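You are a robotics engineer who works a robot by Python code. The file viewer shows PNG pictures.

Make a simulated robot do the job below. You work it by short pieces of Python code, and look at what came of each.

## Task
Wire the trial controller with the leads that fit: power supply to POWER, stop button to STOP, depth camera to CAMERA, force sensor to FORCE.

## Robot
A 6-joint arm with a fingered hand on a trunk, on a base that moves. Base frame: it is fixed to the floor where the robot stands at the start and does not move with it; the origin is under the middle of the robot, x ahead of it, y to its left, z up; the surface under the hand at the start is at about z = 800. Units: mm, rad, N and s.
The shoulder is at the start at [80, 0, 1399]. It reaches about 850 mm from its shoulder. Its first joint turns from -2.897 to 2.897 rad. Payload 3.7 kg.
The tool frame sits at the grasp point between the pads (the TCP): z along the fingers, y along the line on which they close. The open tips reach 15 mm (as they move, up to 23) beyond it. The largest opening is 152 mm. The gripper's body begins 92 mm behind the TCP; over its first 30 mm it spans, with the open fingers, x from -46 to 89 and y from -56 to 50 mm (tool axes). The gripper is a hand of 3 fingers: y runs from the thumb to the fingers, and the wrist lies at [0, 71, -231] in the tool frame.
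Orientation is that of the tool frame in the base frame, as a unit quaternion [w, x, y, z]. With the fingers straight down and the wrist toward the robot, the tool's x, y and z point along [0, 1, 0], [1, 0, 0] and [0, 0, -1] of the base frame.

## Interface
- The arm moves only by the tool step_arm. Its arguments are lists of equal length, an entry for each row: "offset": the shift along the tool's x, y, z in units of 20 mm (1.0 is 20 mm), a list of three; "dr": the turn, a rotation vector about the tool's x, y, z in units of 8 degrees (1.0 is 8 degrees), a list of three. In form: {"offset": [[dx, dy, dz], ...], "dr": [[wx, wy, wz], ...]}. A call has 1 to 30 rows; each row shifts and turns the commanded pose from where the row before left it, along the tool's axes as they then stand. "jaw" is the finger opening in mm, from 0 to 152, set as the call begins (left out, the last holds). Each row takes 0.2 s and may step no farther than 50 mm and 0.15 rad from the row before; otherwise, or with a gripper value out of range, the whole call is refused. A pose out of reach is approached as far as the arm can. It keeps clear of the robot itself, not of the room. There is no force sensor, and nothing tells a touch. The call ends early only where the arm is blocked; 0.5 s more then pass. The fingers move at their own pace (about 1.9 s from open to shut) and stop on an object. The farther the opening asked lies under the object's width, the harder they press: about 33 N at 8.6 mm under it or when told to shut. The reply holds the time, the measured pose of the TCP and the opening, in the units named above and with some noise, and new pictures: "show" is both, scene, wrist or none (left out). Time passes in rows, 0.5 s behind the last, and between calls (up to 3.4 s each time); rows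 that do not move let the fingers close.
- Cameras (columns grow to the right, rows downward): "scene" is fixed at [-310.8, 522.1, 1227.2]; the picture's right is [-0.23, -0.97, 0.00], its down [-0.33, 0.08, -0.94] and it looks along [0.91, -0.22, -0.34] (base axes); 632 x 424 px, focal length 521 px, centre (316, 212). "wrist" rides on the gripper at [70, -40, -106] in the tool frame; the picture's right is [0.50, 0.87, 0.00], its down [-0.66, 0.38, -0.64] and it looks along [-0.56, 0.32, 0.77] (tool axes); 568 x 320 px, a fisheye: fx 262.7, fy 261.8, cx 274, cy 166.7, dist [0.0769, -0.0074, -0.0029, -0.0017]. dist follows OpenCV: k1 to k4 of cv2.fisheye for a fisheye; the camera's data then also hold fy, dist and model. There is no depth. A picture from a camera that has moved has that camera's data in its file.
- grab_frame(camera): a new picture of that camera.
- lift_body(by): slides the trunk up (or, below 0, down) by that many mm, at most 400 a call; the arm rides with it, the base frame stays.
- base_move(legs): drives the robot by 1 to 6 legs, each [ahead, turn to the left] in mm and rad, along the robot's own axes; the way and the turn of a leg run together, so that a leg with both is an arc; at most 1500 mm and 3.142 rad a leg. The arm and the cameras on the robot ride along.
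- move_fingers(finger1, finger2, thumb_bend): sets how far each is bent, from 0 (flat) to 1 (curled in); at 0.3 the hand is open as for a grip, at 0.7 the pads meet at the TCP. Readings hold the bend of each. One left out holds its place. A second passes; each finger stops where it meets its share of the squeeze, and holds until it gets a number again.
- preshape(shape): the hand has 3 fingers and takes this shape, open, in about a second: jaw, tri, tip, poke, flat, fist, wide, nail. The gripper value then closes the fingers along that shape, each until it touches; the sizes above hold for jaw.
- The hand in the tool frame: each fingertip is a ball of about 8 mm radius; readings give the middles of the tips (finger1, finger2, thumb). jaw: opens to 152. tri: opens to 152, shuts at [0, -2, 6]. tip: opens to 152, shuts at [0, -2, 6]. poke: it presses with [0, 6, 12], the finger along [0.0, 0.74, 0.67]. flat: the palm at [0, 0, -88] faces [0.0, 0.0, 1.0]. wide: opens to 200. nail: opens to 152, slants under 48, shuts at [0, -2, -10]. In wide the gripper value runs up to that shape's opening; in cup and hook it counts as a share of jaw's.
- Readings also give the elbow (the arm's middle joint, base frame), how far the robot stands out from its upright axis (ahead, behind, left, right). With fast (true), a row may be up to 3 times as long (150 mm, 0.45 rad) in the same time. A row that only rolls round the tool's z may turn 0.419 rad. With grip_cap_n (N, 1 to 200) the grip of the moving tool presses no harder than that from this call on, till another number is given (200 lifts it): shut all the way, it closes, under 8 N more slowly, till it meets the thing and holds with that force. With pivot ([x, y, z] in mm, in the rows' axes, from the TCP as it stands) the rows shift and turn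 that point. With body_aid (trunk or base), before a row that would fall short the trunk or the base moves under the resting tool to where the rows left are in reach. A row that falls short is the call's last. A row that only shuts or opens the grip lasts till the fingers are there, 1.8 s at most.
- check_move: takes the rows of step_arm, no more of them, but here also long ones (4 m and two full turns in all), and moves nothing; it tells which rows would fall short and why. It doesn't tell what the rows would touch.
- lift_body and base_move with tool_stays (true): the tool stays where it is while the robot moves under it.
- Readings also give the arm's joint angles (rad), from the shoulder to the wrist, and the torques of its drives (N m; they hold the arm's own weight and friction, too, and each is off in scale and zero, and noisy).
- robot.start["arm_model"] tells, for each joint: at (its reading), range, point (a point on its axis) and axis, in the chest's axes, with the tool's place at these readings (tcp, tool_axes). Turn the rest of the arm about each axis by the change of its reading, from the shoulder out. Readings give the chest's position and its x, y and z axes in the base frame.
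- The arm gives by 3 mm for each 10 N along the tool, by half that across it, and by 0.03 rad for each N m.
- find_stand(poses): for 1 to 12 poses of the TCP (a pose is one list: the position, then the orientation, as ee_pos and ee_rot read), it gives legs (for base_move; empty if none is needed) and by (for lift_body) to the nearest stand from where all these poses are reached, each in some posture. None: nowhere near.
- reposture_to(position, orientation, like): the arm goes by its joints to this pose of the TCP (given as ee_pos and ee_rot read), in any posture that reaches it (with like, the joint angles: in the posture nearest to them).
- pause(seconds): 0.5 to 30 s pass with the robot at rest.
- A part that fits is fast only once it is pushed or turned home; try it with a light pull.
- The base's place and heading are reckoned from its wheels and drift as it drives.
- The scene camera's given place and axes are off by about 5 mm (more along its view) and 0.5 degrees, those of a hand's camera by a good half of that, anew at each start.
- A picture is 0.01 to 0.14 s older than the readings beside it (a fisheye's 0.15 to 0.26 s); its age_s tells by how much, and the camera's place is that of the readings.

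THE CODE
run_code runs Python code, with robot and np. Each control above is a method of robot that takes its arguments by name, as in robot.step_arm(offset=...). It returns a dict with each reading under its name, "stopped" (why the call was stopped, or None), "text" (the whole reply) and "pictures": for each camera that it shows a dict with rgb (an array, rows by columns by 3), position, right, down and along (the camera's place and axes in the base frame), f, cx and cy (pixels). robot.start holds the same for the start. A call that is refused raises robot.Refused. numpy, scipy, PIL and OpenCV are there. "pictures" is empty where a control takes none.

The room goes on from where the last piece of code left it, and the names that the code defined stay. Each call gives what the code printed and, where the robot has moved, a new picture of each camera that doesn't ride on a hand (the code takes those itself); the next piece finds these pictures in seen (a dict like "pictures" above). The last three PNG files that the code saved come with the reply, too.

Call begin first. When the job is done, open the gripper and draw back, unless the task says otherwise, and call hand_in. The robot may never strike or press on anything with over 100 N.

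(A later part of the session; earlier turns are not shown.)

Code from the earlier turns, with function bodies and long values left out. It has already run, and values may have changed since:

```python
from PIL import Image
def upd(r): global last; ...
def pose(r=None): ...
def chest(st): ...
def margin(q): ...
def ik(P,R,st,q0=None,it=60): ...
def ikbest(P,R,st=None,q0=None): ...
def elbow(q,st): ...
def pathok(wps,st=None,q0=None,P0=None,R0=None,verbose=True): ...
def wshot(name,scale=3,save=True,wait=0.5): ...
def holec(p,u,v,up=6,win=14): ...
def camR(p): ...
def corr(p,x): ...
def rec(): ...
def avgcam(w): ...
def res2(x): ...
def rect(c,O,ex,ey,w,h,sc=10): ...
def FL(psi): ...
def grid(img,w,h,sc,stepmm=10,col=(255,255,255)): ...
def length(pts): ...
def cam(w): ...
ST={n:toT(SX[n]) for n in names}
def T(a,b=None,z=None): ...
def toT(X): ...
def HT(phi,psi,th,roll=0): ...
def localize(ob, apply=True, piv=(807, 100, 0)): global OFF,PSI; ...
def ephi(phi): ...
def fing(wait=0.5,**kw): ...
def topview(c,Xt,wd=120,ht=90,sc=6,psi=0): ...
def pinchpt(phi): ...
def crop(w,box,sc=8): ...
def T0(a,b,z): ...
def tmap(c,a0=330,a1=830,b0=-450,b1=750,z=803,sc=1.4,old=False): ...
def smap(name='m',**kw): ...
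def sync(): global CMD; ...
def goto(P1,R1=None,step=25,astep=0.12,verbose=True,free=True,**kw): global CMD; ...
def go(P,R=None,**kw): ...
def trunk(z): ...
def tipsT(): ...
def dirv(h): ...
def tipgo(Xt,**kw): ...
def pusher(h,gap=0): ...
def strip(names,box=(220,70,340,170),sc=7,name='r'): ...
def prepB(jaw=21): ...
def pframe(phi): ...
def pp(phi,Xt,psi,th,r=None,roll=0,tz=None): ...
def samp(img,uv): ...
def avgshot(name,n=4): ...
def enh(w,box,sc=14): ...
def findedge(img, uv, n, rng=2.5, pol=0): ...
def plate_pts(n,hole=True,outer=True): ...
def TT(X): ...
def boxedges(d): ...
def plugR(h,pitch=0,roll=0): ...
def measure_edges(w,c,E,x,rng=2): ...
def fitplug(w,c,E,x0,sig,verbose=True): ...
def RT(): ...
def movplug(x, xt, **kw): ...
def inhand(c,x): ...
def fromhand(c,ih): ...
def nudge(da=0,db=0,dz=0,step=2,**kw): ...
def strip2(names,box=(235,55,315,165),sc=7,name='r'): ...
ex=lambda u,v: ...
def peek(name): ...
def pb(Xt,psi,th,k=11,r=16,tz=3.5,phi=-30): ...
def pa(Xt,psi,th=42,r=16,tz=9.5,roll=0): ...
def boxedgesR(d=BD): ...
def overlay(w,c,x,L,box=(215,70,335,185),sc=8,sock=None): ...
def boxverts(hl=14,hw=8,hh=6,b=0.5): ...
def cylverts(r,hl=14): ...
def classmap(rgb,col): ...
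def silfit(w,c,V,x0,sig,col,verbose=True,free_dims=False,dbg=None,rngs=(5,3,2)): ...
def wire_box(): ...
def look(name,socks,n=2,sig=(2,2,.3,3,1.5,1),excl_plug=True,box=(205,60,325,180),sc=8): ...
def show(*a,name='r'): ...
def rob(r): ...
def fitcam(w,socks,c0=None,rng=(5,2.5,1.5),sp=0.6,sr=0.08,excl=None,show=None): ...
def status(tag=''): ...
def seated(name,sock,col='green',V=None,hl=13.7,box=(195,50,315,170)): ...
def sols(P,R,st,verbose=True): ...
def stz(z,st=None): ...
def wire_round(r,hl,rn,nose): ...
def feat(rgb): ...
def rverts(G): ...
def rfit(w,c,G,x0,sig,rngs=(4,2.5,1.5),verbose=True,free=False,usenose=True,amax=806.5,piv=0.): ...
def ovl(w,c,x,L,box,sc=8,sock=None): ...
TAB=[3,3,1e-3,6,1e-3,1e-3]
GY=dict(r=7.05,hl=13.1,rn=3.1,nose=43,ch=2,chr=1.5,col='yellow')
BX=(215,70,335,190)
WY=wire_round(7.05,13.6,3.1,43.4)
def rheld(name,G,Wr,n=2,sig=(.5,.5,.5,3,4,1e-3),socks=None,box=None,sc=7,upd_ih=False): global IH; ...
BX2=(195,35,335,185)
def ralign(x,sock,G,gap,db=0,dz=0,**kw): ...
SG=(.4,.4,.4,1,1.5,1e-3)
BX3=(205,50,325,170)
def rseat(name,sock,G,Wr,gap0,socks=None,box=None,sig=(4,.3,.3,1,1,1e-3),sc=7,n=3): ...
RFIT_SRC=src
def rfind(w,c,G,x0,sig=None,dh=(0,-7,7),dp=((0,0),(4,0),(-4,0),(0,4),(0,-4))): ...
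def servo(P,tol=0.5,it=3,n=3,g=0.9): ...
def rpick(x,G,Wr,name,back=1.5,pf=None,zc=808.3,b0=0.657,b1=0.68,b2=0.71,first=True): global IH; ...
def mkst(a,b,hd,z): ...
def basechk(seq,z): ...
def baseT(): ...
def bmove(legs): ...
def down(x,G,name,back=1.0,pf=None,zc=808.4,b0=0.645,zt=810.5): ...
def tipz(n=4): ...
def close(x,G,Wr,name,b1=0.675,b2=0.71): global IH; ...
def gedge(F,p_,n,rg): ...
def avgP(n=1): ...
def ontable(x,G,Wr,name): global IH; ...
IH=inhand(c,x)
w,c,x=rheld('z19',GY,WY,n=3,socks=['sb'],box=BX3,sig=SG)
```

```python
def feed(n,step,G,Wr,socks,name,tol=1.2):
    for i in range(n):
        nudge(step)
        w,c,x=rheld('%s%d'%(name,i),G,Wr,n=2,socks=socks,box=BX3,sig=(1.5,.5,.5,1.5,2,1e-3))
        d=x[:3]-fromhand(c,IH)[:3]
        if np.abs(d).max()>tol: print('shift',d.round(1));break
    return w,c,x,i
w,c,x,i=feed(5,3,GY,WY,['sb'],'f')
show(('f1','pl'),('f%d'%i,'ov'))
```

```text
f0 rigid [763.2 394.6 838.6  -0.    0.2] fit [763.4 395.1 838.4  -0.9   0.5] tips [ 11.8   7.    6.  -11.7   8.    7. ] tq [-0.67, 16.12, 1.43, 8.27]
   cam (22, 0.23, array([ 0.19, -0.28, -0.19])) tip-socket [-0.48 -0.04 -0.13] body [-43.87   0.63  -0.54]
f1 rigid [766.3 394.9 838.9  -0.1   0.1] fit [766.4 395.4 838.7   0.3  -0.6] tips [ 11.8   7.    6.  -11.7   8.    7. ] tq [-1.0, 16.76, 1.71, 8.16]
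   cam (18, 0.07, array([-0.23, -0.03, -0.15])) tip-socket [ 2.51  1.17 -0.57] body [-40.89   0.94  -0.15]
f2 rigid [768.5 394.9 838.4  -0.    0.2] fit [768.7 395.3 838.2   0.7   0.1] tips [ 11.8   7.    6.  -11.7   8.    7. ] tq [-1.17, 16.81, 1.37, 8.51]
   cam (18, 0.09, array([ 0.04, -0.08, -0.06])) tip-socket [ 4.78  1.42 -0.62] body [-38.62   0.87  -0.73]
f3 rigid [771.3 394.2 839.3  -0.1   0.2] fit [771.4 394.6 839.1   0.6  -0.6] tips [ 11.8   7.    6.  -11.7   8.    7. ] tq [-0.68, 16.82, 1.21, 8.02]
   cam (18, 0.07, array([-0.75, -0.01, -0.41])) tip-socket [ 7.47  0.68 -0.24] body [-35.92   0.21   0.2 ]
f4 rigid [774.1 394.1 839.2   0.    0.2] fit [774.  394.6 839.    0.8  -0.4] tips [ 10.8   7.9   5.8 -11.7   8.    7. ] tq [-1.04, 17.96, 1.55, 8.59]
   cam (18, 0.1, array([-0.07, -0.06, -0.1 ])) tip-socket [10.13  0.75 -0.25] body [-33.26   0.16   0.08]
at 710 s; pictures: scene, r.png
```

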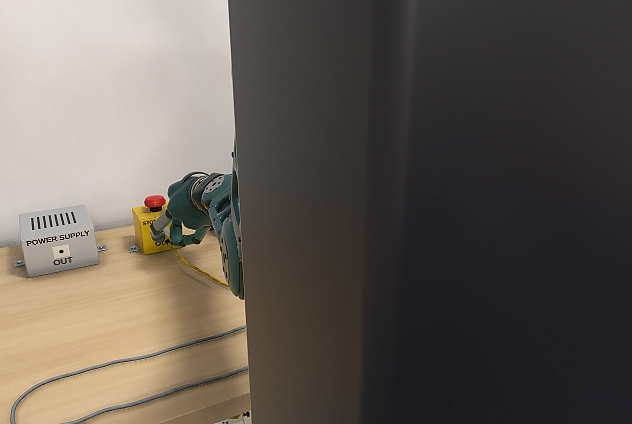

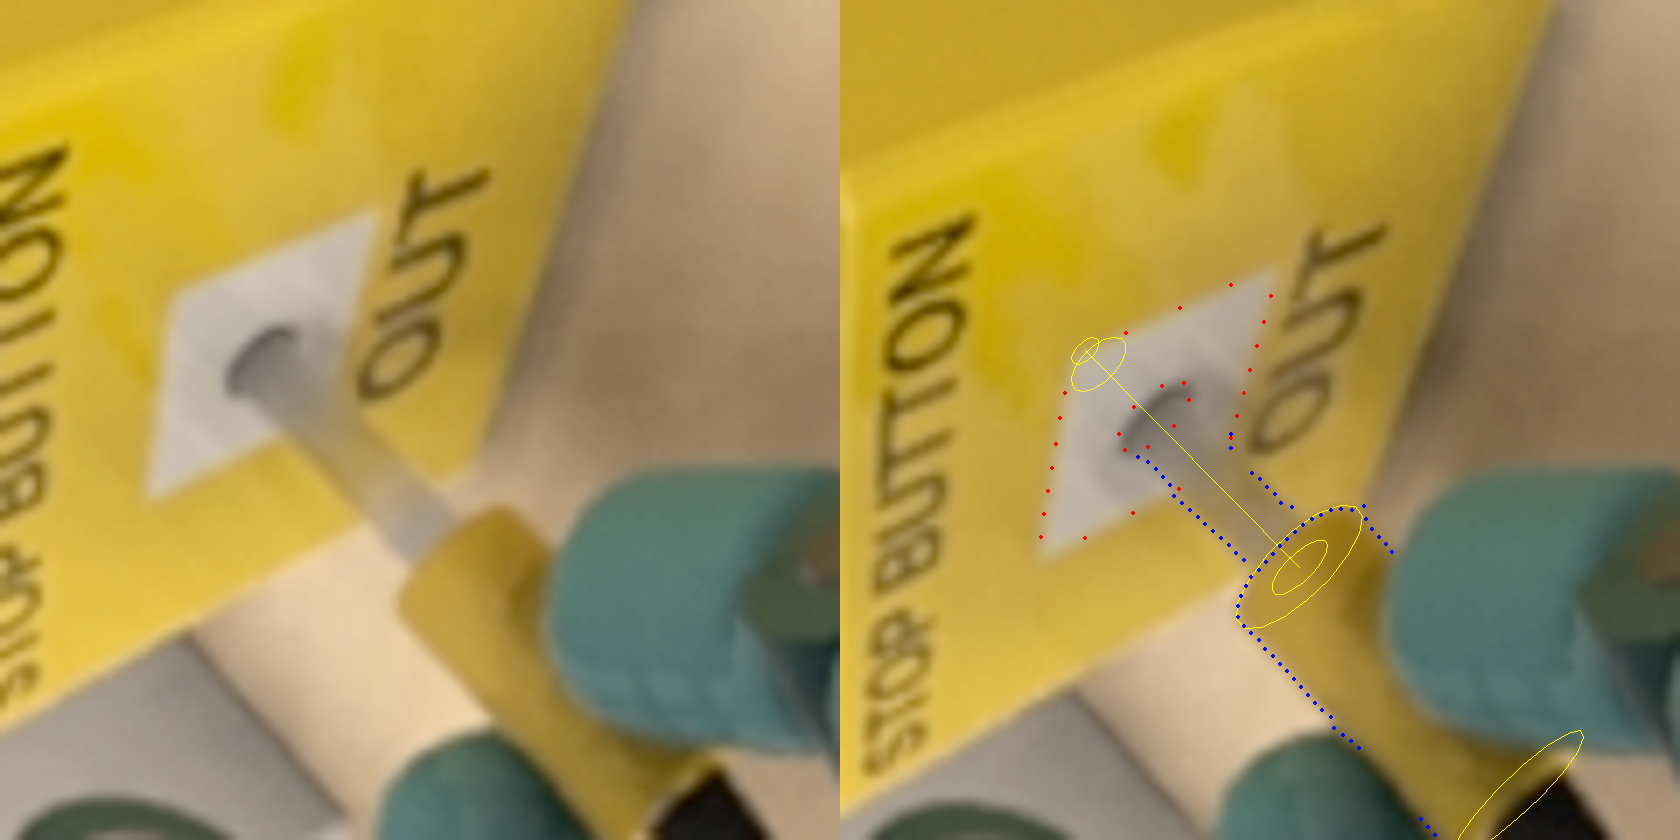

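```python
w,c,x,i=feed(3,3,GY,WY,['sb'],'f')
fing(finger1=0.60,finger2=0.60)
g=ST['sb'][0]-x[0]-GY['hl']
go(*pa((745,394.4,843),0,roll=24),step=5,free=False)
w,c,x=rseat('z20','sb',GY,WY,g,box=(195,40,315,160));show(('z20','ov'),('z20','pl'))
```

```text
f0 rigid [775.5 393.6 839.2   0.1   0.2] fit [775.  394.1 839.1   0.5  -0.3] tips [ 11.3   7.    6.4 -11.7   8.    7. ] tq [-1.2, 20.23, 1.54, 8.56]
   cam (18, 0.08, array([-0.16, -0.23, -0.45])) tip-socket [11.13  0.05 -0.02] body [-32.27  -0.3    0.2 ]
f1 rigid [778.8 393.9 838.8   0.    0.2] fit [778.4 394.4 838.7   0.7  -0. ] tips [ 11.3   7.    6.4 -11.7   8.    7. ] tq [-0.86, 19.15, 1.31, 8.98]
   cam (18, 0.08, array([ 0.34, -0.05,  0.14])) tip-socket [14.54  0.45 -0.24] body [-28.85  -0.05  -0.22]
f2 rigid [781.2 393.8 839.    0.2   0.2] fit [780.8 394.3 838.9   0.4  -0.4] tips [ 11.3   7.    6.4 -11.7   8.    7. ] tq [-0.89, 20.63, 1.33, 9.21]
   cam (18, 0.1, array([-0.44,  0.29,  0.28])) tip-socket [16.86  0.14 -0.25] body [-26.53  -0.18   0.04]
bend [0.6, 0.6, 1.0] tips [[24.0, 13.6, 6.4], [-22.4, 13.7, 5.7], [0.1, 30.0, -39.5]] r [27.59 26.26 30.  ]
at [743.1 389.5 853.1] err [-1.5  0.1 -1.2] aerr [-0.2 -0.1  0.2] q [ 0.14  0.34  0.    1.32  0.84 -0.33  2.71]
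z20 (17, 0.05, array([0.21, 0.02, 0.19])) gap 12.61 [-26.2  -0.   -0.5] [0.4 0.6]
at 718 s; pictures: scene, r.png
```

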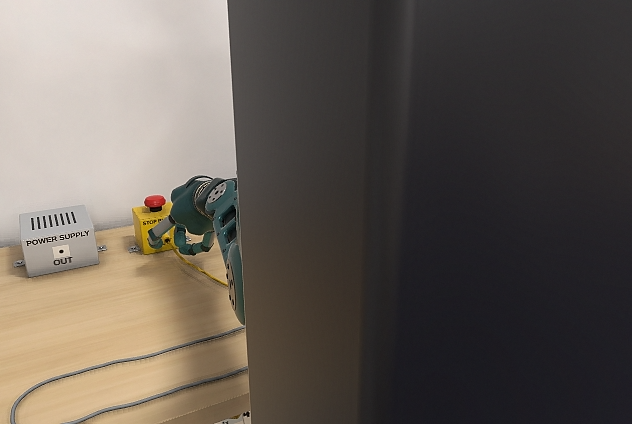

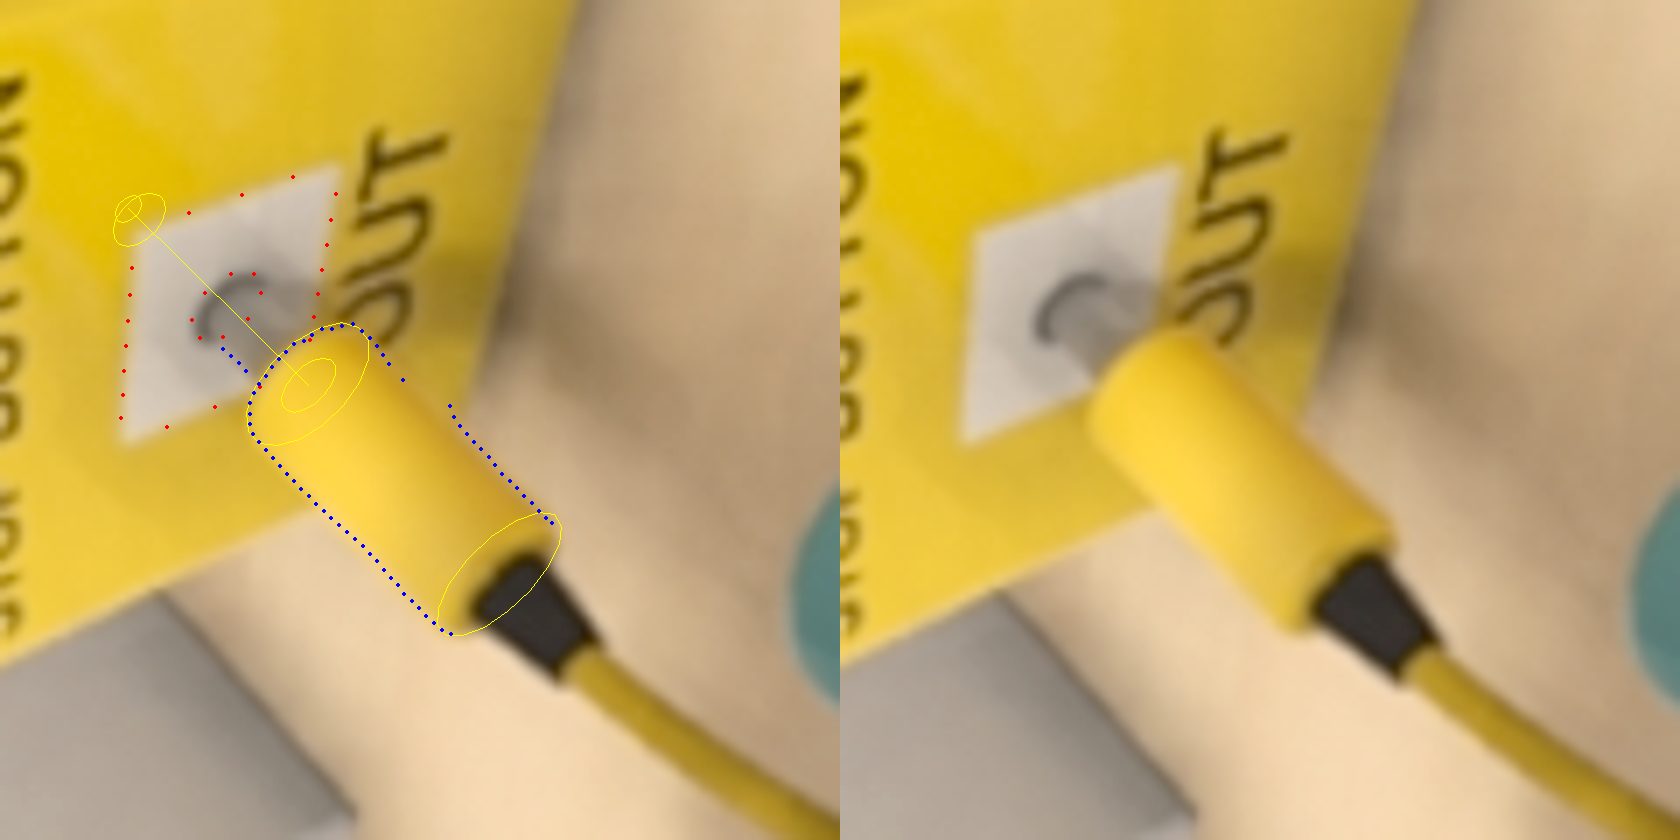

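```python
for p in [pa((715,394,885),8,roll=24),pa((640,330,980),30,roll=12)]: go(*p)
trunk(1390)
go(T(600,170,1030),HT(-30,0,30))
fing(finger1=0.3,finger2=0.3,wait=0)
w=wshot('a1');tmap(cam(w),330,830,-250,600,803,1.8).save('t.png')
```

```text
at [715.6 388.7 895.4] err [ 0.3 -0.3 -0.9] aerr [-0.1  0.2 -0.1] q [ 0.22  0.3   0.    1.54  0.89 -0.61  2.71]
at [639.7 327.1 991.9] err [-1.3 -0.5 -0.2] aerr [-0.1 -0.  -0. ] q [ 0.51  0.4   0.    1.79  1.18 -1.3   2.49]
trunk 1387.6 None elbow [ 255.  342. 1074.]
at [ 599.4  169.5 1030.8] err [-0.6 -0.5  0.8] aerr [-0.   0.1  0.4] q [ 0.72  0.52  0.    1.58  1.06 -1.76  1.56]
bend [0.31, 0.32, 1.0] tips [[70.4, 40.9, 6.4], [-70.1, 41.3, 6.8], [0.7, 29.6, -41.6]] r [81.42 81.36 29.61]
at 726 s; pictures: scene, a1.png, t.png
```

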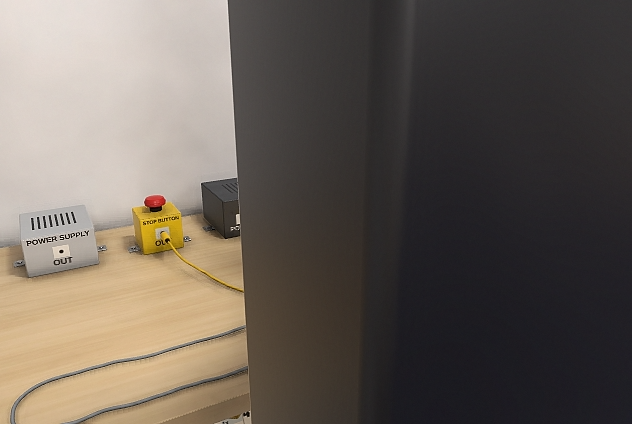

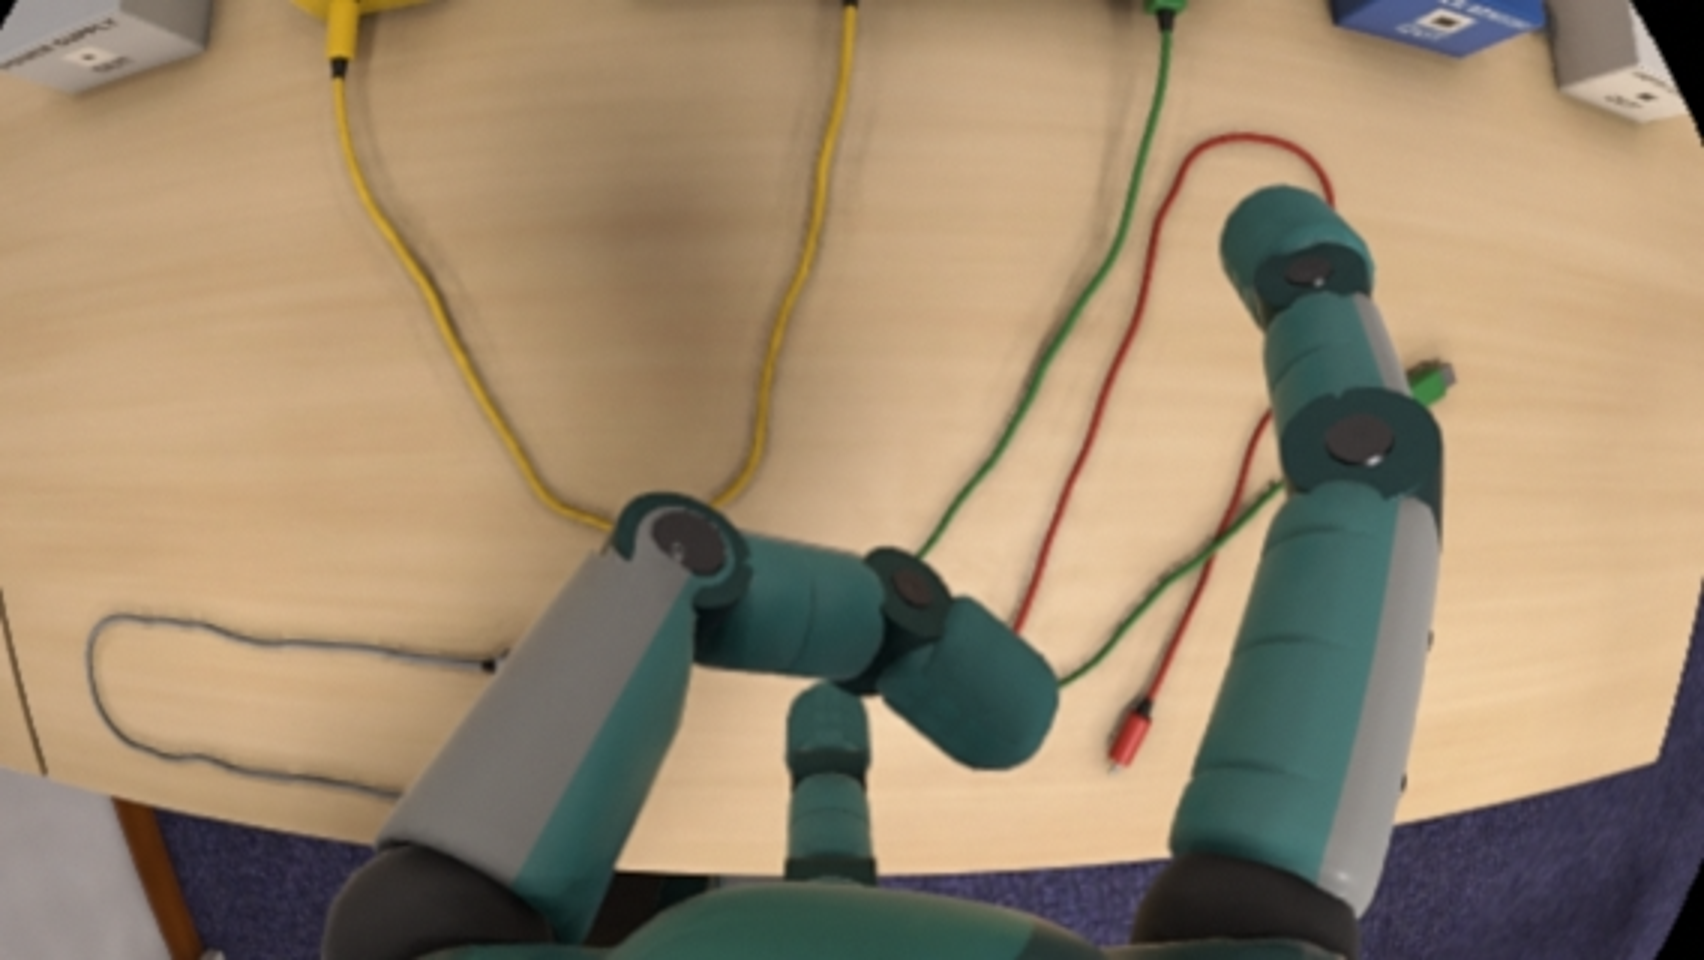

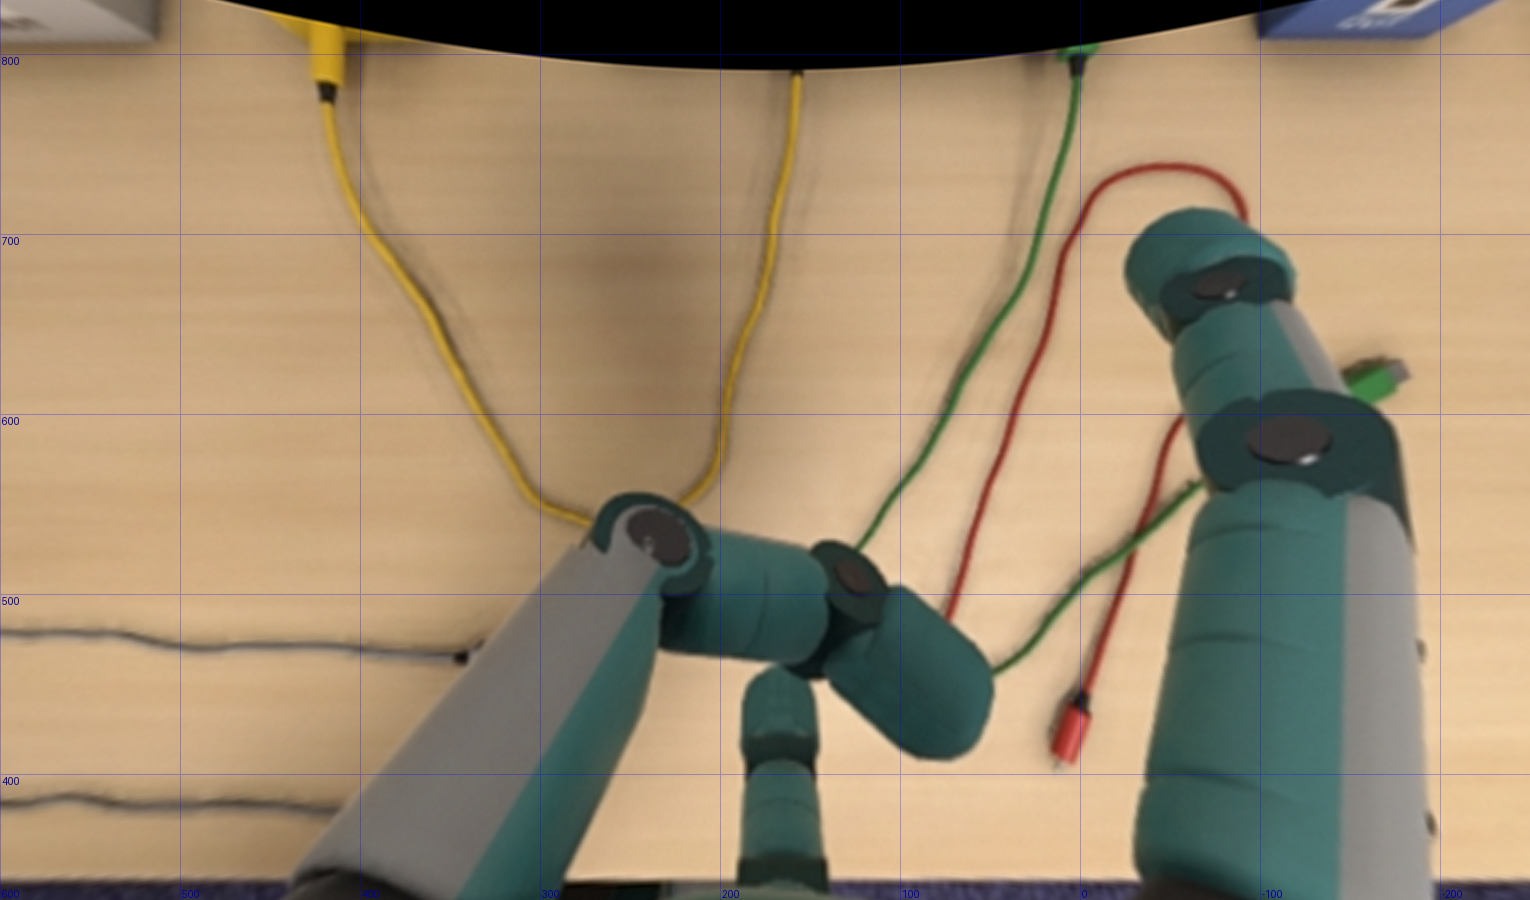

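```python
PATH=[((455,90,808),160),((455,90,860),160),((480,200,890),125),((520,400,900),90),((550,600,930),85),((550,715,950),85),((620,600,860),55),((650,590,808),50)]
for th in (-20,-10,0):
    for z in (1290,1340):
        st=stz(z);ss=[]
        for q0 in ([.8,.8,0,.9,0,-1.7,-.4],[.8,.8,0,.9,0,-1.7,.4]):
            q,e=ik(*pa(*PATH[0],th=th,tz=6),st,q0,it=150)
            if e<.5: break
        print('th',th,'trunk',z,q,round(e,1))
        P0,R0=pa(*PATH[0],th=th,tz=6)
        pathok([pa(X,h,th=th,tz=6) for X,h in PATH[1:]],st=st,q0=q,P0=P0,R0=R0)
```

```text
th -20 trunk 1290 [ 0.78  0.38  0.    1.47 -0.17 -2.01 -0.58] 41.0
  q [ 0.79  0.31  0.    1.68 -0.17 -2.01 -0.61] worst 72.8 margin 0.0 jump 0.07 elbow [227. 314. 976.] min 976
  q [ 0.45  0.07  0.    2.05  0.15 -2.01  0.56] worst 98.5 margin 0.0 jump 0.12 elbow [187. 389. 952.] min 952
  q [-0.09  0.29  0.    1.96  0.37 -2.01  1.86] worst 98.5 margin 0.0 jump 0.12 elbow [267. 422. 973.] min 952
  q [-0.51  0.65  0.    1.57  0.33 -2.01  2.29] worst 98.5 margin 0.0 jump 0.12 elbow [ 347.  521. 1040.] min 952
  q [-0.71  0.86  0.    1.24  0.26 -1.84  2.42] worst 98.5 margin 0.0 jump 0.12 elbow [ 358.  588. 1093.] min 952
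  q [-0.44  0.82  0.    0.97  0.19 -1.49  2.58] worst 98.5 margin 0.0 jump 0.12 elbow [ 389.  519. 1082.] min 952
  q [-0.4   1.05  0.    0.26  0.2  -1.01  2.53] worst 98.5 margin 0.0 jump 0.3 elbow [ 431.  523. 1152.] min 952
th -20 trunk 1340 [ 0.77  0.42  0.    1.3  -0.17 -2.01 -0.53] 6.7
  q [ 0.78  0.37  0.    1.47 -0.17 -2.01 -0.58] worst 42.3 margin 0.0 jump 0.07 elbow [ 241.  300. 1035.] min 1035
  q [ 0.46  0.11  0.    1.88  0.15 -2.01  0.54] worst 72.1 margin 0.0 jump 0.12 elbow [ 200.  381. 1005.] min 1005
  q [-0.08  0.3   0.    1.82  0.38 -2.01  1.8 ] worst 72.1 margin 0.0 jump 0.12 elbow [ 269.  420. 1024.] min 1004
  q [-0.51  0.59  0.    1.49  0.31 -1.88  2.24] worst 72.1 margin 0.0 jump 0.12 elbow [ 332.  514. 1076.] min 1004
  q [-0.71  0.8   0.    1.16  0.26 -1.71  2.38] worst 72.1 margin 0.0 jump 0.12 elbow [ 349.  581. 1128.] min 1004
  q [-0.44  0.82  0.    0.77  0.19 -1.3   2.54] worst 72.1 margin 0.0 jump 0.12 elbow [ 389.  520. 1133.] min 1004
  q [-0.4   1.06  0.    0.06  0.24 -0.79  2.47] worst 72.1 margin 0.0 jump 0.37 elbow [ 433.  524. 1205.] min 1004
th -10 trunk 1290 [ 0.73  0.91  0.    0.47 -0.23 -2.01 -0.48] 47.2
  q [ 0.72  1.2   0.    0.03 -0.22 -1.94 -0.45] worst 60.0 margin 0.0 jump 0.3 elbow [ 371.  185. 1198.] min 1138
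  q [ 0.51  1.19  0.    0.03  0.21 -2.01  0.46] worst 100.0 margin 0.0 jump 0.3 elbow [ 414.  239. 1197.] min 1138
  q [ 0.05  1.22  0.    0.03  0.54 -1.78  1.51] worst 123.1 margin 0.0 jump 0.3 elbow [ 466.  383. 1205.] min 1138
  q [-0.43  1.32  0.    0.03  0.48 -1.49  2.01] worst 123.1 margin 0.0 jump 0.3 elbow [ 452.  541. 1239.] min 1138
  q [-0.64  1.38  0.    0.03  0.42 -1.34  2.19] worst 123.1 margin 0.0 jump 0.3 elbow [ 420.  607. 1260.] min 1138
  q [-0.39  1.23  0.    0.03  0.36 -1.03  2.38] worst 123.1 margin 0.0 jump 0.3 elbow [ 450.  527. 1208.] min 1138
  q [-0.36  1.14  0.    0.03  0.38 -0.83  2.37] worst 123.1 margin 0.0 jump 0.3 elbow [ 446.  514. 1180.] min 1138
th -10 trunk 1340 [ 0.73  0.63  0.    0.9  -0.24 -2.01 -0.5 ] 17.7
  q [ 0.73  0.93  0.    0.45 -0.23 -2.01 -0.48] worst 48.0 margin 0.0 jump 0.18 elbow [ 344.  210. 1163.] min 1102
  q [ 0.53  1.13  0.    0.03  0.2  -1.98  0.4 ] worst 84.4 margin 0.0 jump 0.24 elbow [ 406.  239. 1226.] min 1102
  q [ 0.05  1.13  0.    0.03  0.53 -1.67  1.44] worst 111.2 margin 0.0 jump 0.24 elbow [ 458.  383. 1226.] min 1102
  q [-0.42  1.23  0.    0.03  0.49 -1.38  1.95] worst 111.3 margin 0.0 jump 0.24 elbow [ 447.  538. 1260.] min 1102
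  q [-0.64  1.29  0.    0.03  0.44 -1.23  2.14] worst 111.3 margin 0.0 jump 0.24 elbow [ 416.  605. 1280.] min 1102
  q [-0.39  1.14  0.    0.03  0.39 -0.9   2.33] worst 111.3 margin 0.0 jump 0.24 elbow [ 442.  524. 1229.] min 1102
  q [-0.36  1.06  0.    0.03  0.43 -0.7   2.29] worst 111.3 margin 0.0 jump 0.24 elbow [ 436.  511. 1203.] min 1102
th 0 trunk 1290 [ 0.69  1.02  0.    0.25 -0.27 -2.01 -0.42] 24.0
  q [ 0.69  1.2   0.    0.03 -0.27 -2.01 -0.41] worst 35.0 margin 0.0 jump 0.21 elbow [ 379.  193. 1198.] min 1180
  q [ 0.54  1.18  0.    0.03  0.25 -2.01  0.44] worst 84.9 margin 0.0 jump 0.21 elbow [ 409.  233. 1192.] min 1180
  q [ 0.16  1.2   0.    0.03  0.7  -1.86  1.37] worst 117.4 margin 0.0 jump 0.21 elbow [ 459.  348. 1198.] min 1180
  q [-0.33  1.3   0.    0.03  0.68 -1.53  1.86] worst 119.7 margin 0.0 jump 0.21 elbow [ 461.  510. 1234.] min 1180
  q [-0.57  1.37  0.    0.03  0.61 -1.34  2.06] worst 119.7 margin 0.0 jump 0.21 elbow [ 433.  585. 1256.] min 1180
  q [-0.33  1.21  0.    0.03  0.55 -1.01  2.22] worst 119.7 margin 0.0 jump 0.21 elbow [ 455.  507. 1203.] min 1180
  q [-0.3   1.13  0.    0.03  0.59 -0.8   2.18] worst 119.7 margin 0.0 jump 0.21 elbow [ 449.  497. 1175.] min 1175
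th 0 trunk 1340 [ 0.69  0.82  0.    0.53 -0.28 -2.01 -0.43] 5.3
  q [ 0.69  1.12  0.    0.03 -0.26 -1.89 -0.38] worst 22.6 margin 0.0 jump 0.29 elbow [ 373.  199. 1222.] min 1153
  q [ 0.56  1.12  0.    0.03  0.24 -2.01  0.37] worst 60.1 margin 0.0 jump 0.29 elbow [ 400.  232. 1223.] min 1153
  q [ 0.16  1.11  0.    0.03  0.7  -1.75  1.28] worst 104.8 margin 0.0 jump 0.29 elbow [ 450.  348. 1220.] min 1153
  q [-0.33  1.21  0.    0.03  0.7  -1.43  1.78] worst 108.0 margin 0.0 jump 0.29 elbow [ 456.  506. 1254.] min 1153
  q [-0.57  1.28  0.    0.03  0.64 -1.25  1.99] worst 108.0 margin 0.0 jump 0.29 elbow [ 429.  582. 1275.] min 1153
  q [-0.33  1.12  0.    0.03  0.61 -0.89  2.14] worst 108.0 margin 0.0 jump 0.29 elbow [ 446.  504. 1224.] min 1153
  q [-0.31  1.03  0.    0.03  0.68 -0.67  2.07] worst 108.0 margin 0.0 jump 0.29 elbow [ 437.  494. 1196.] min 1153
at 726 s; pictures: none, as the robot has not moved
```

```python
def zrange(P,R,q0s,zs=range(1130,1476,15),st=None,mg=0.06):
    ok=[]
    for z in zs:
        s=stz(z,st)
        for q0 in q0s:
            q,e=ik(P,R,s,q0,it=80)
            if e<.5 and q[3]>0.6 and margin(q)>mg and (elbow(q,s)[2]>905): ok.append((z,q));break
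    return ok
PATH=[((455,90,808),160),((455,90,850),160),((490,200,860),125),((530,400,870),90),((550,600,900),85),((540,715,930),85),((620,600,850),55),((640,580,808),50)]
for th in (-20,-10,0):
    print('th',th)
    for (X,h),q7 in zip(PATH,(-.5,-.5,.5,1.7,2.2,2.3,2.4,2.4)):
        ok=zrange(*pa(X,h,th=th,tz=6),[[0,.5,0,1.3,0,-1.6,q7]],zs=range(1200,1476,15))
        print('  ',X,h,(ok[0][0],ok[-1][0],ok[0][1]) if ok else None)
```

```text
th -20
   (455, 90, 808) 160 (1365, 1455, array([ 0.77,  0.43,  0.  ,  1.21, -0.17, -1.95, -0.51]))
   (455, 90, 850) 160 (1410, 1470, array([ 0.77,  0.43,  0.  ,  1.2 , -0.17, -1.94, -0.51]))
   (490, 200, 860) 125 (1440, 1470, array([ 0.47,  0.29,  0.  ,  1.34,  0.15, -1.94,  0.47]))
   (530, 400, 870) 90 (1365, 1470, array([-0.07,  0.31,  0.  ,  1.63,  0.37, -1.92,  1.72]))
   (550, 600, 900) 85 (1290, 1470, array([-0.51,  0.61,  0.  ,  1.53,  0.32, -1.94,  2.26]))
   (540, 715, 930) 85 (1245, 1470, array([-0.72,  0.87,  0.  ,  1.32,  0.27, -1.93,  2.45]))
   (620, 600, 850) 55 (1200, 1350, array([-0.44,  0.88,  0.  ,  1.15,  0.19, -1.73,  2.62]))
   (640, 580, 808) 50 (1200, 1275, array([-0.39,  0.89,  0.  ,  0.96,  0.18, -1.55,  2.63]))
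th -10
   (455, 90, 808) 160 (1380, 1410, array([ 0.72,  0.59,  0.  ,  0.87, -0.22, -1.93, -0.46]))
   (455, 90, 850) 160 (1425, 1455, array([ 0.72,  0.6 ,  0.  ,  0.85, -0.22, -1.92, -0.45]))
   (490, 200, 860) 125 (1470, 1470, array([ 0.51,  0.45,  0.  ,  0.96,  0.2 , -1.9 ,  0.41]))
   (530, 400, 870) 90 (1365, 1470, array([ 0.04,  0.32,  0.  ,  1.63,  0.56, -1.94,  1.68]))
   (550, 600, 900) 85 (1275, 1470, array([-0.43,  0.58,  0.  ,  1.66,  0.5 , -1.94,  2.29]))
   (540, 715, 930) 85 (1230, 1470, array([-0.66,  0.82,  0.  ,  1.5 ,  0.42, -1.93,  2.49]))
   (620, 600, 850) 55 (1200, 1410, array([-0.39,  0.77,  0.  ,  1.38,  0.3 , -1.71,  2.63]))
   (640, 580, 808) 50 (1200, 1350, array([-0.34,  0.76,  0.  ,  1.24,  0.28, -1.55,  2.62]))
th 0
   (455, 90, 808) 160 None
   (455, 90, 850) 160 None
   (490, 200, 860) 125 None
   (530, 400, 870) 90 (1380, 1470, array([ 0.15,  0.32,  0.  ,  1.53,  0.73, -1.91,  1.61]))
   (550, 600, 900) 85 (1260, 1470, array([-0.34,  0.55,  0.  ,  1.75,  0.69, -1.92,  2.32]))
   (540, 715, 930) 85 (1200, 1470, array([-0.59,  0.8 ,  0.  ,  1.65,  0.59, -1.93,  2.55]))
   (620, 600, 850) 55 (1200, 1455, array([-0.34,  0.67,  0.  ,  1.56,  0.41, -1.64,  2.62]))
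   (640, 580, 808) 50 (1200, 1395, array([-0.3 ,  0.64,  0.  ,  1.44,  0.39, -1.49,  2.6 ]))
at 726 s; pictures: none, as the robot has not moved
```

```python
fing(finger1=0.57,finger2=0.57,wait=0)
go(*pa((560,170,930),50,th=10,tz=6))
trunk(1465)
wps=[pa((520,150,885),90,th=-20,tz=6),pa((480,110,875),130,th=-25,tz=6),pa((455,90,850),160,th=-12,tz=6)]
pathok(wps)
```

```text
bend [0.55, 0.56, 1.0] tips [[31.8, 18.3, 7.2], [-31.6, 17.8, 6.4], [0.3, 29.0, -42.9]] r [36.69 36.27 29.  ]
at [564.4 175.7 936.3] err [-0.   0.5 -1. ] aerr [ 0.   0.2 -0. ] q [ 0.68  0.6   0.    1.2   0.89 -1.75  1.73]
trunk 1464.1 None elbow [ 303.  267. 1208.]
  q [ 0.51  0.51  0.    0.98  0.29 -1.68  1.01] worst 0.0 margin 0.32 jump 0.04 elbow [ 302.  310. 1184.] min 1184
  q [ 0.66  0.38  0.    1.16  0.04 -1.8   0.17] worst 0.0 margin 0.21 jump 0.08 elbow [ 255.  313. 1160.] min 1160
  q [ 0.73  0.63  0.    0.62 -0.2  -1.7  -0.42] worst 0.0 margin 0.2 jump 0.09 elbow [ 298.  254. 1210.] min 1160
at 730 s; pictures: scene
```

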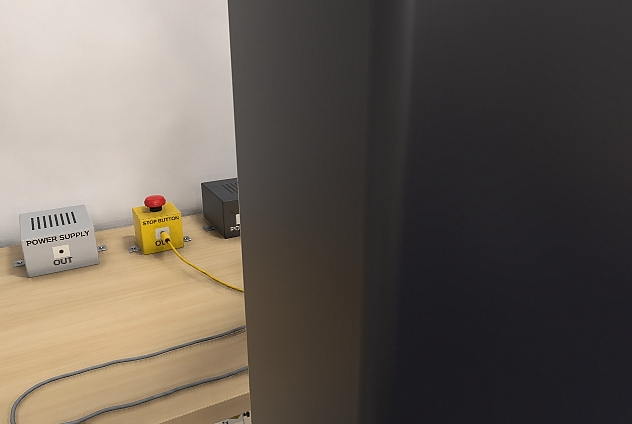

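```python
go(*wps[0]);go(*wps[1]);trunk(1435);go(*pa((455,90,845),160,th=-11,tz=6))
w=avgshot('r0',3);c=cam(w)
tmap(c,390,520,20,170,806.8,6).save('t.png')
Image.fromarray(w['rgb']).resize((1704,960),Image.BICUBIC).save('a.png')
```

```text
at [521.1 157.7 889.3] err [ 1.1 -1.9  1.4] aerr [-0.   0.4  0.1] q [ 0.52  0.52  0.    0.98  0.29 -1.69  1.01]
at [472.8 117.6 878.2] err [-0.9  0.1  1.1] aerr [-0.1  0.1  0. ] q [ 0.66  0.38  0.    1.17  0.04 -1.8   0.16]
trunk 1439.7 None elbow [ 256.  314. 1132.]
at [446.8  94.5 848.7] err [ 0.2  1.4 -0.7] aerr [-0.3  0.1  0.1] q [ 0.73  0.6   0.    0.76 -0.22 -1.82 -0.44]
at 737 s; pictures: scene, t.png, a.png
```

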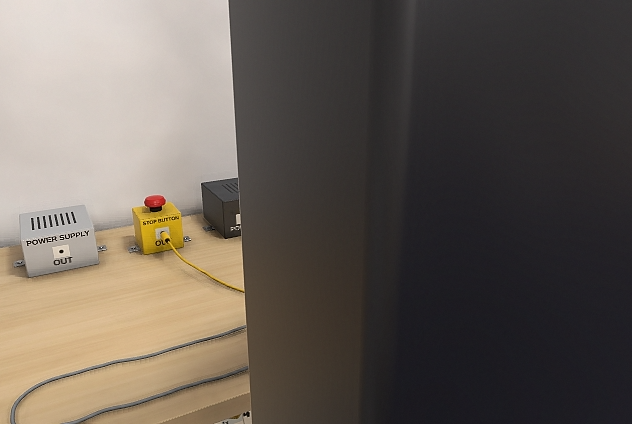

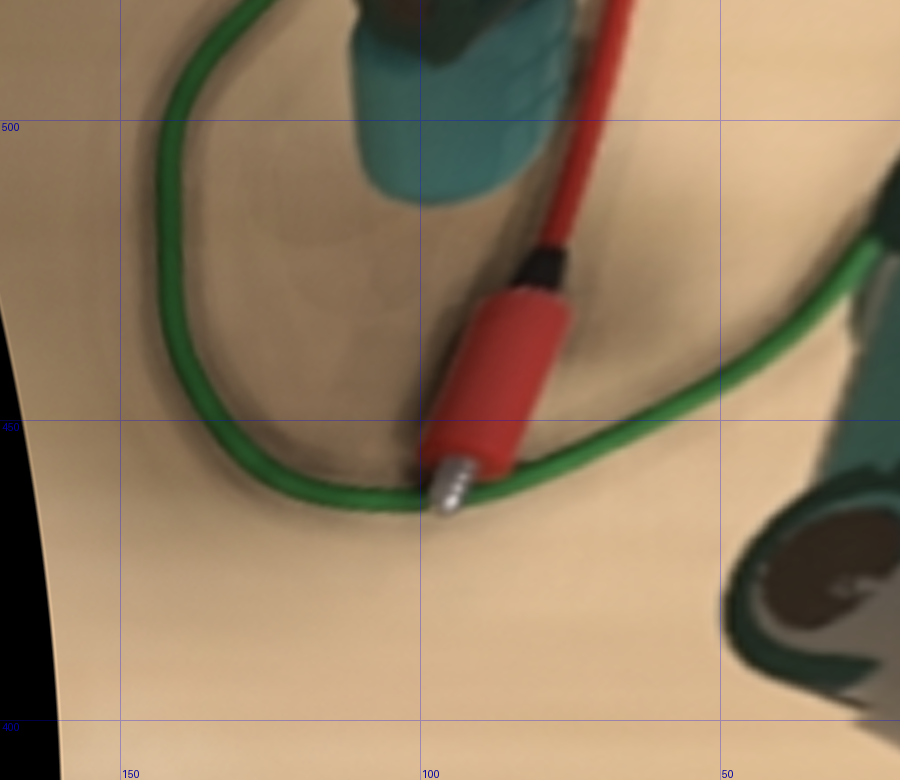

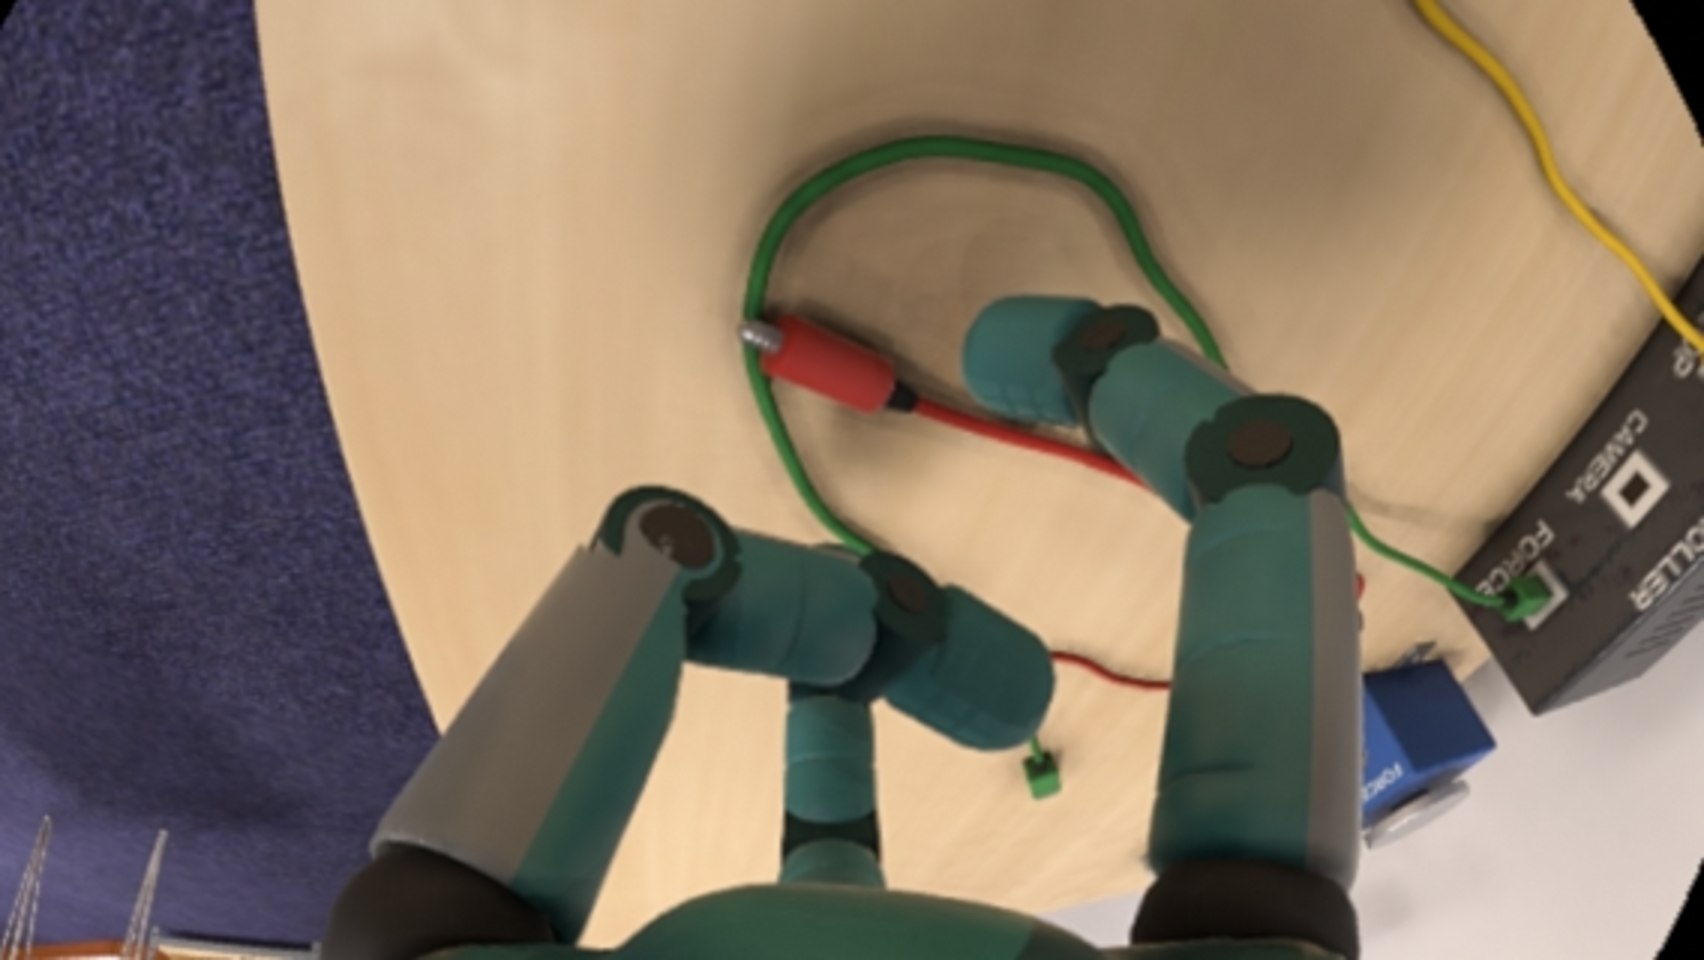

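```python
GR=dict(r=6.2,hl=13.6,rn=2.7,nose=24,ch=1,chr=0.8,col='red')
x=rfind(w,c,GR,[456.5,87,807,160,0,0]);x=rfit(w,c,GR,x,[3,3,1e-3,6,3,1e-3],free=True,rngs=(2,1.5))
WR=wire_round(6.2,13.6,2.7,24)
Image.fromarray(ovl(w,c,x,WR,(235,85,325,155),10)).save('r.png')
```

```text
rfit [458.5   87.28 807.   157.73  -0.    -0.  ] n 52 17 mad 0.38 
score 42
rfit [458.37  86.82 807.   156.77  -0.77  -0.  ] n 57 18 mad 0.19 [-0.33  0.54  0.27 -0.34]
at 737 s; pictures: r.png
```

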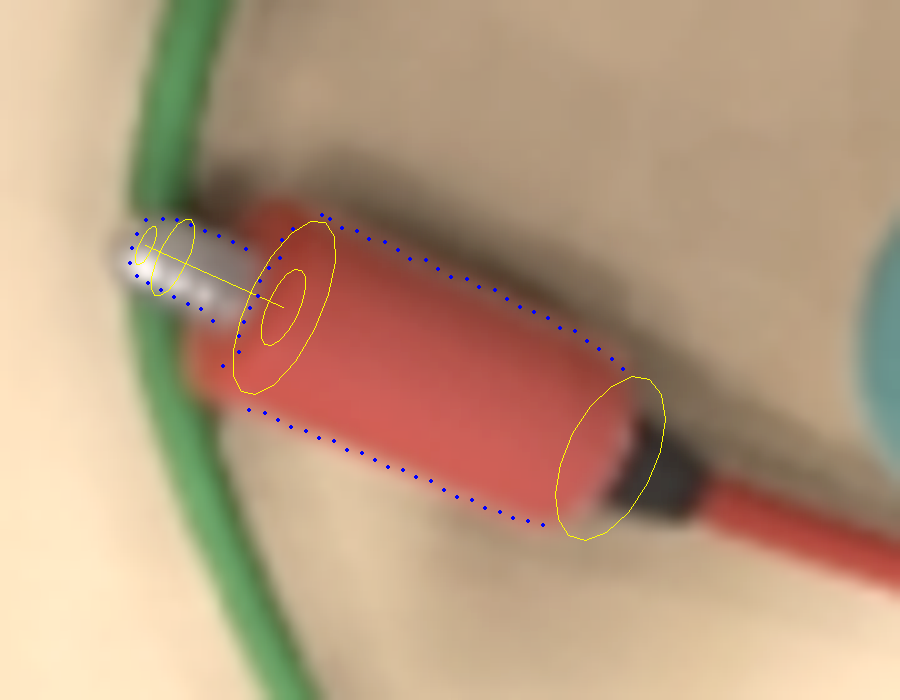

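```python
src=RFIT_SRC.replace("        for V,isn in((body,False)","        hn=cv2.convexHull(proj(c,TT(x[:3]+nose@Rm.T)).astype(np.float32));front=(toT(c['position'])-x[:3])@Rm[:,0]>G['hl']\n        for V,isn in((body,False)")
src=src.replace("                    s=np.arange(-rg-1","                    if front and not isn and cv2.pointPolygonTest(hn,(float(p_[0]),float(p_[1])),True)>-2: continue\n                    s=np.arange(-rg-1")
exec(src);RFIT_SRC=src
GR=dict(r=6.6,hl=13.6,rn=2.7,nose=23,ch=1,chr=0.8,col='red')
x=rfit(w,c,GR,[456,88,807.4,157,0,0],[3,3,1e-3,6,3,1e-3],free=True,rngs=(3,2,1.5))
WR=wire_round(6.6,13.6,2.7,23)
Image.fromarray(ovl(w,c,x,WR,(235,85,325,155),10)).save('r.png')
```

```text
rfit [454.51  88.63 807.4  157.02   0.5   -0.  ] n 57 9 mad 0.17 [-0.39  0.12 -2.53 -0.78]
at 737 s; pictures: r.png
```

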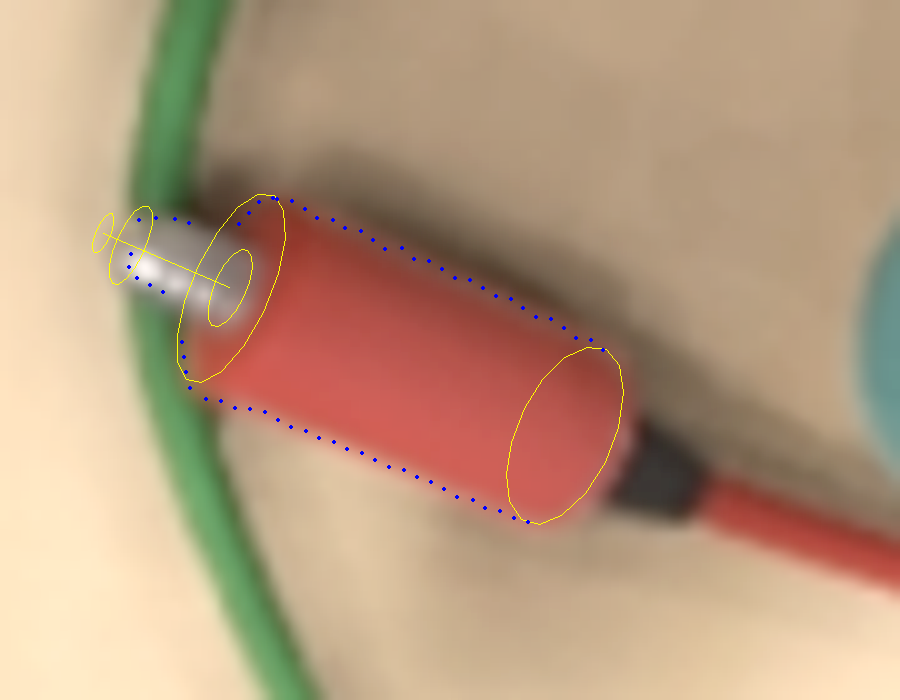

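```python
GR=dict(r=6.8,hl=13.8,rn=2.6,nose=22,ch=1,chr=0.8,col='red');WR=wire_round(6.8,13.8,2.6,22)
x=np.array([455.2,88.4,807.6,157,0,0])
pfr=lambda X,h:pa(X,h,th=-11,tz=6)
C=x[:3]-5*dirv(157)
fing(finger1=0.63,finger2=0.63,wait=0)
go(*pfr((C[0],C[1],828),157));trunk(1402);go(*pfr((C[0],C[1],817),157),step=5)
w=avgshot('r1',3);c=cam(w);x=rfit(w,c,GR,x,TAB,rngs=(3,2,1.5),usenose=False);status()
Image.fromarray(np.hstack([ovl(w,c,x,WR,(225,90,345,200),7)])).save('r.png')
```

```text
bend [0.63, 0.63, 0.99] tips [[19.4, 11.8, 5.8], [-18.9, 11.2, 6.2], [-0.1, 29.5, -39.8]] r [22.71 21.97 29.5 ]
  q [ 0.73  0.7   0.    0.49 -0.18 -1.67 -0.35] worst 0.1 margin 0.25 jump 0.16 elbow [ 311.  242. 1201.] min 1187
Traceback (most recent call last):
  File "code138", line 7, in <module>
    go(*pfr((C[0],C[1],828),157));trunk(1402);go(*pfr((C[0],C[1],817),157),step=5)
    ~~^^^^^^^^^^^^^^^^^^^^^^^^^^^
  File "code34", line 27, in go
    pathok([(P,R)]); raise RuntimeError('not ok')
                     ^^^^^^^^^^^^^^^^^^^^^^^^^^^^
RuntimeError: not ok
at 738 s; pictures: scene
```

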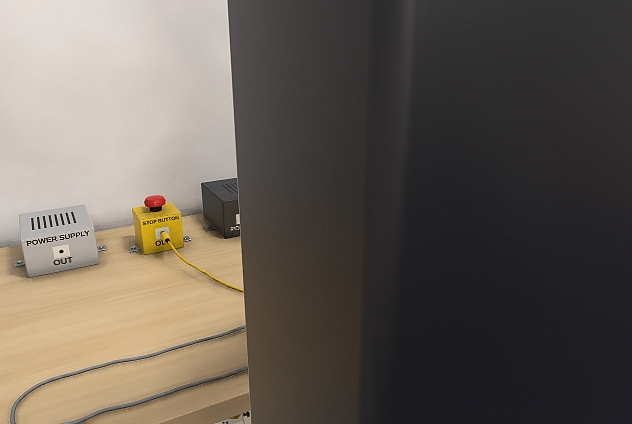

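```python
pfr=lambda X,h:pa(X,h,th=-13,tz=6)
trunk(1418);go(*pfr((C[0],C[1],830),157));trunk(1395);go(*pfr((C[0],C[1],817),157),step=5)
w=avgshot('r1',3);c=cam(w);x=rfit(w,c,GR,x,TAB,rngs=(3,2,1.5),usenose=False);status()
Image.fromarray(np.hstack([ovl(w,c,x,WR,(225,90,345,200),7)])).save('r.png')
```

```text
trunk 1419.2 None elbow [ 286.  269. 1148.]
at [452.   91.7 834.7] err [0.6 1.7 0.7] aerr [ 0.3 -0.2  0.3] q [ 0.74  0.58  0.    0.83 -0.18 -1.84 -0.41]
trunk 1394.3 None elbow [ 284.  273. 1123.]
at [449.9  88.7 821. ] err [-1.4 -1.4 -0. ] aerr [-0.1  0.1 -0.3] q [ 0.74  0.57  0.    0.89 -0.18 -1.89 -0.41]
rfit [454.48  88.78 807.6  158.92   0.    -0.  ] n 62 0 mad 0.24 
 tcp [450.4  88.7 821.1] cmd [451.   89.7 821. ] tips [469.8 101.6 818.  454.3  66.5 817.6] tq [-0.93, 17.17, 1.41, 6.47, -0.04, -0.35, -0.01]
at 743 s; pictures: scene, r.png
```

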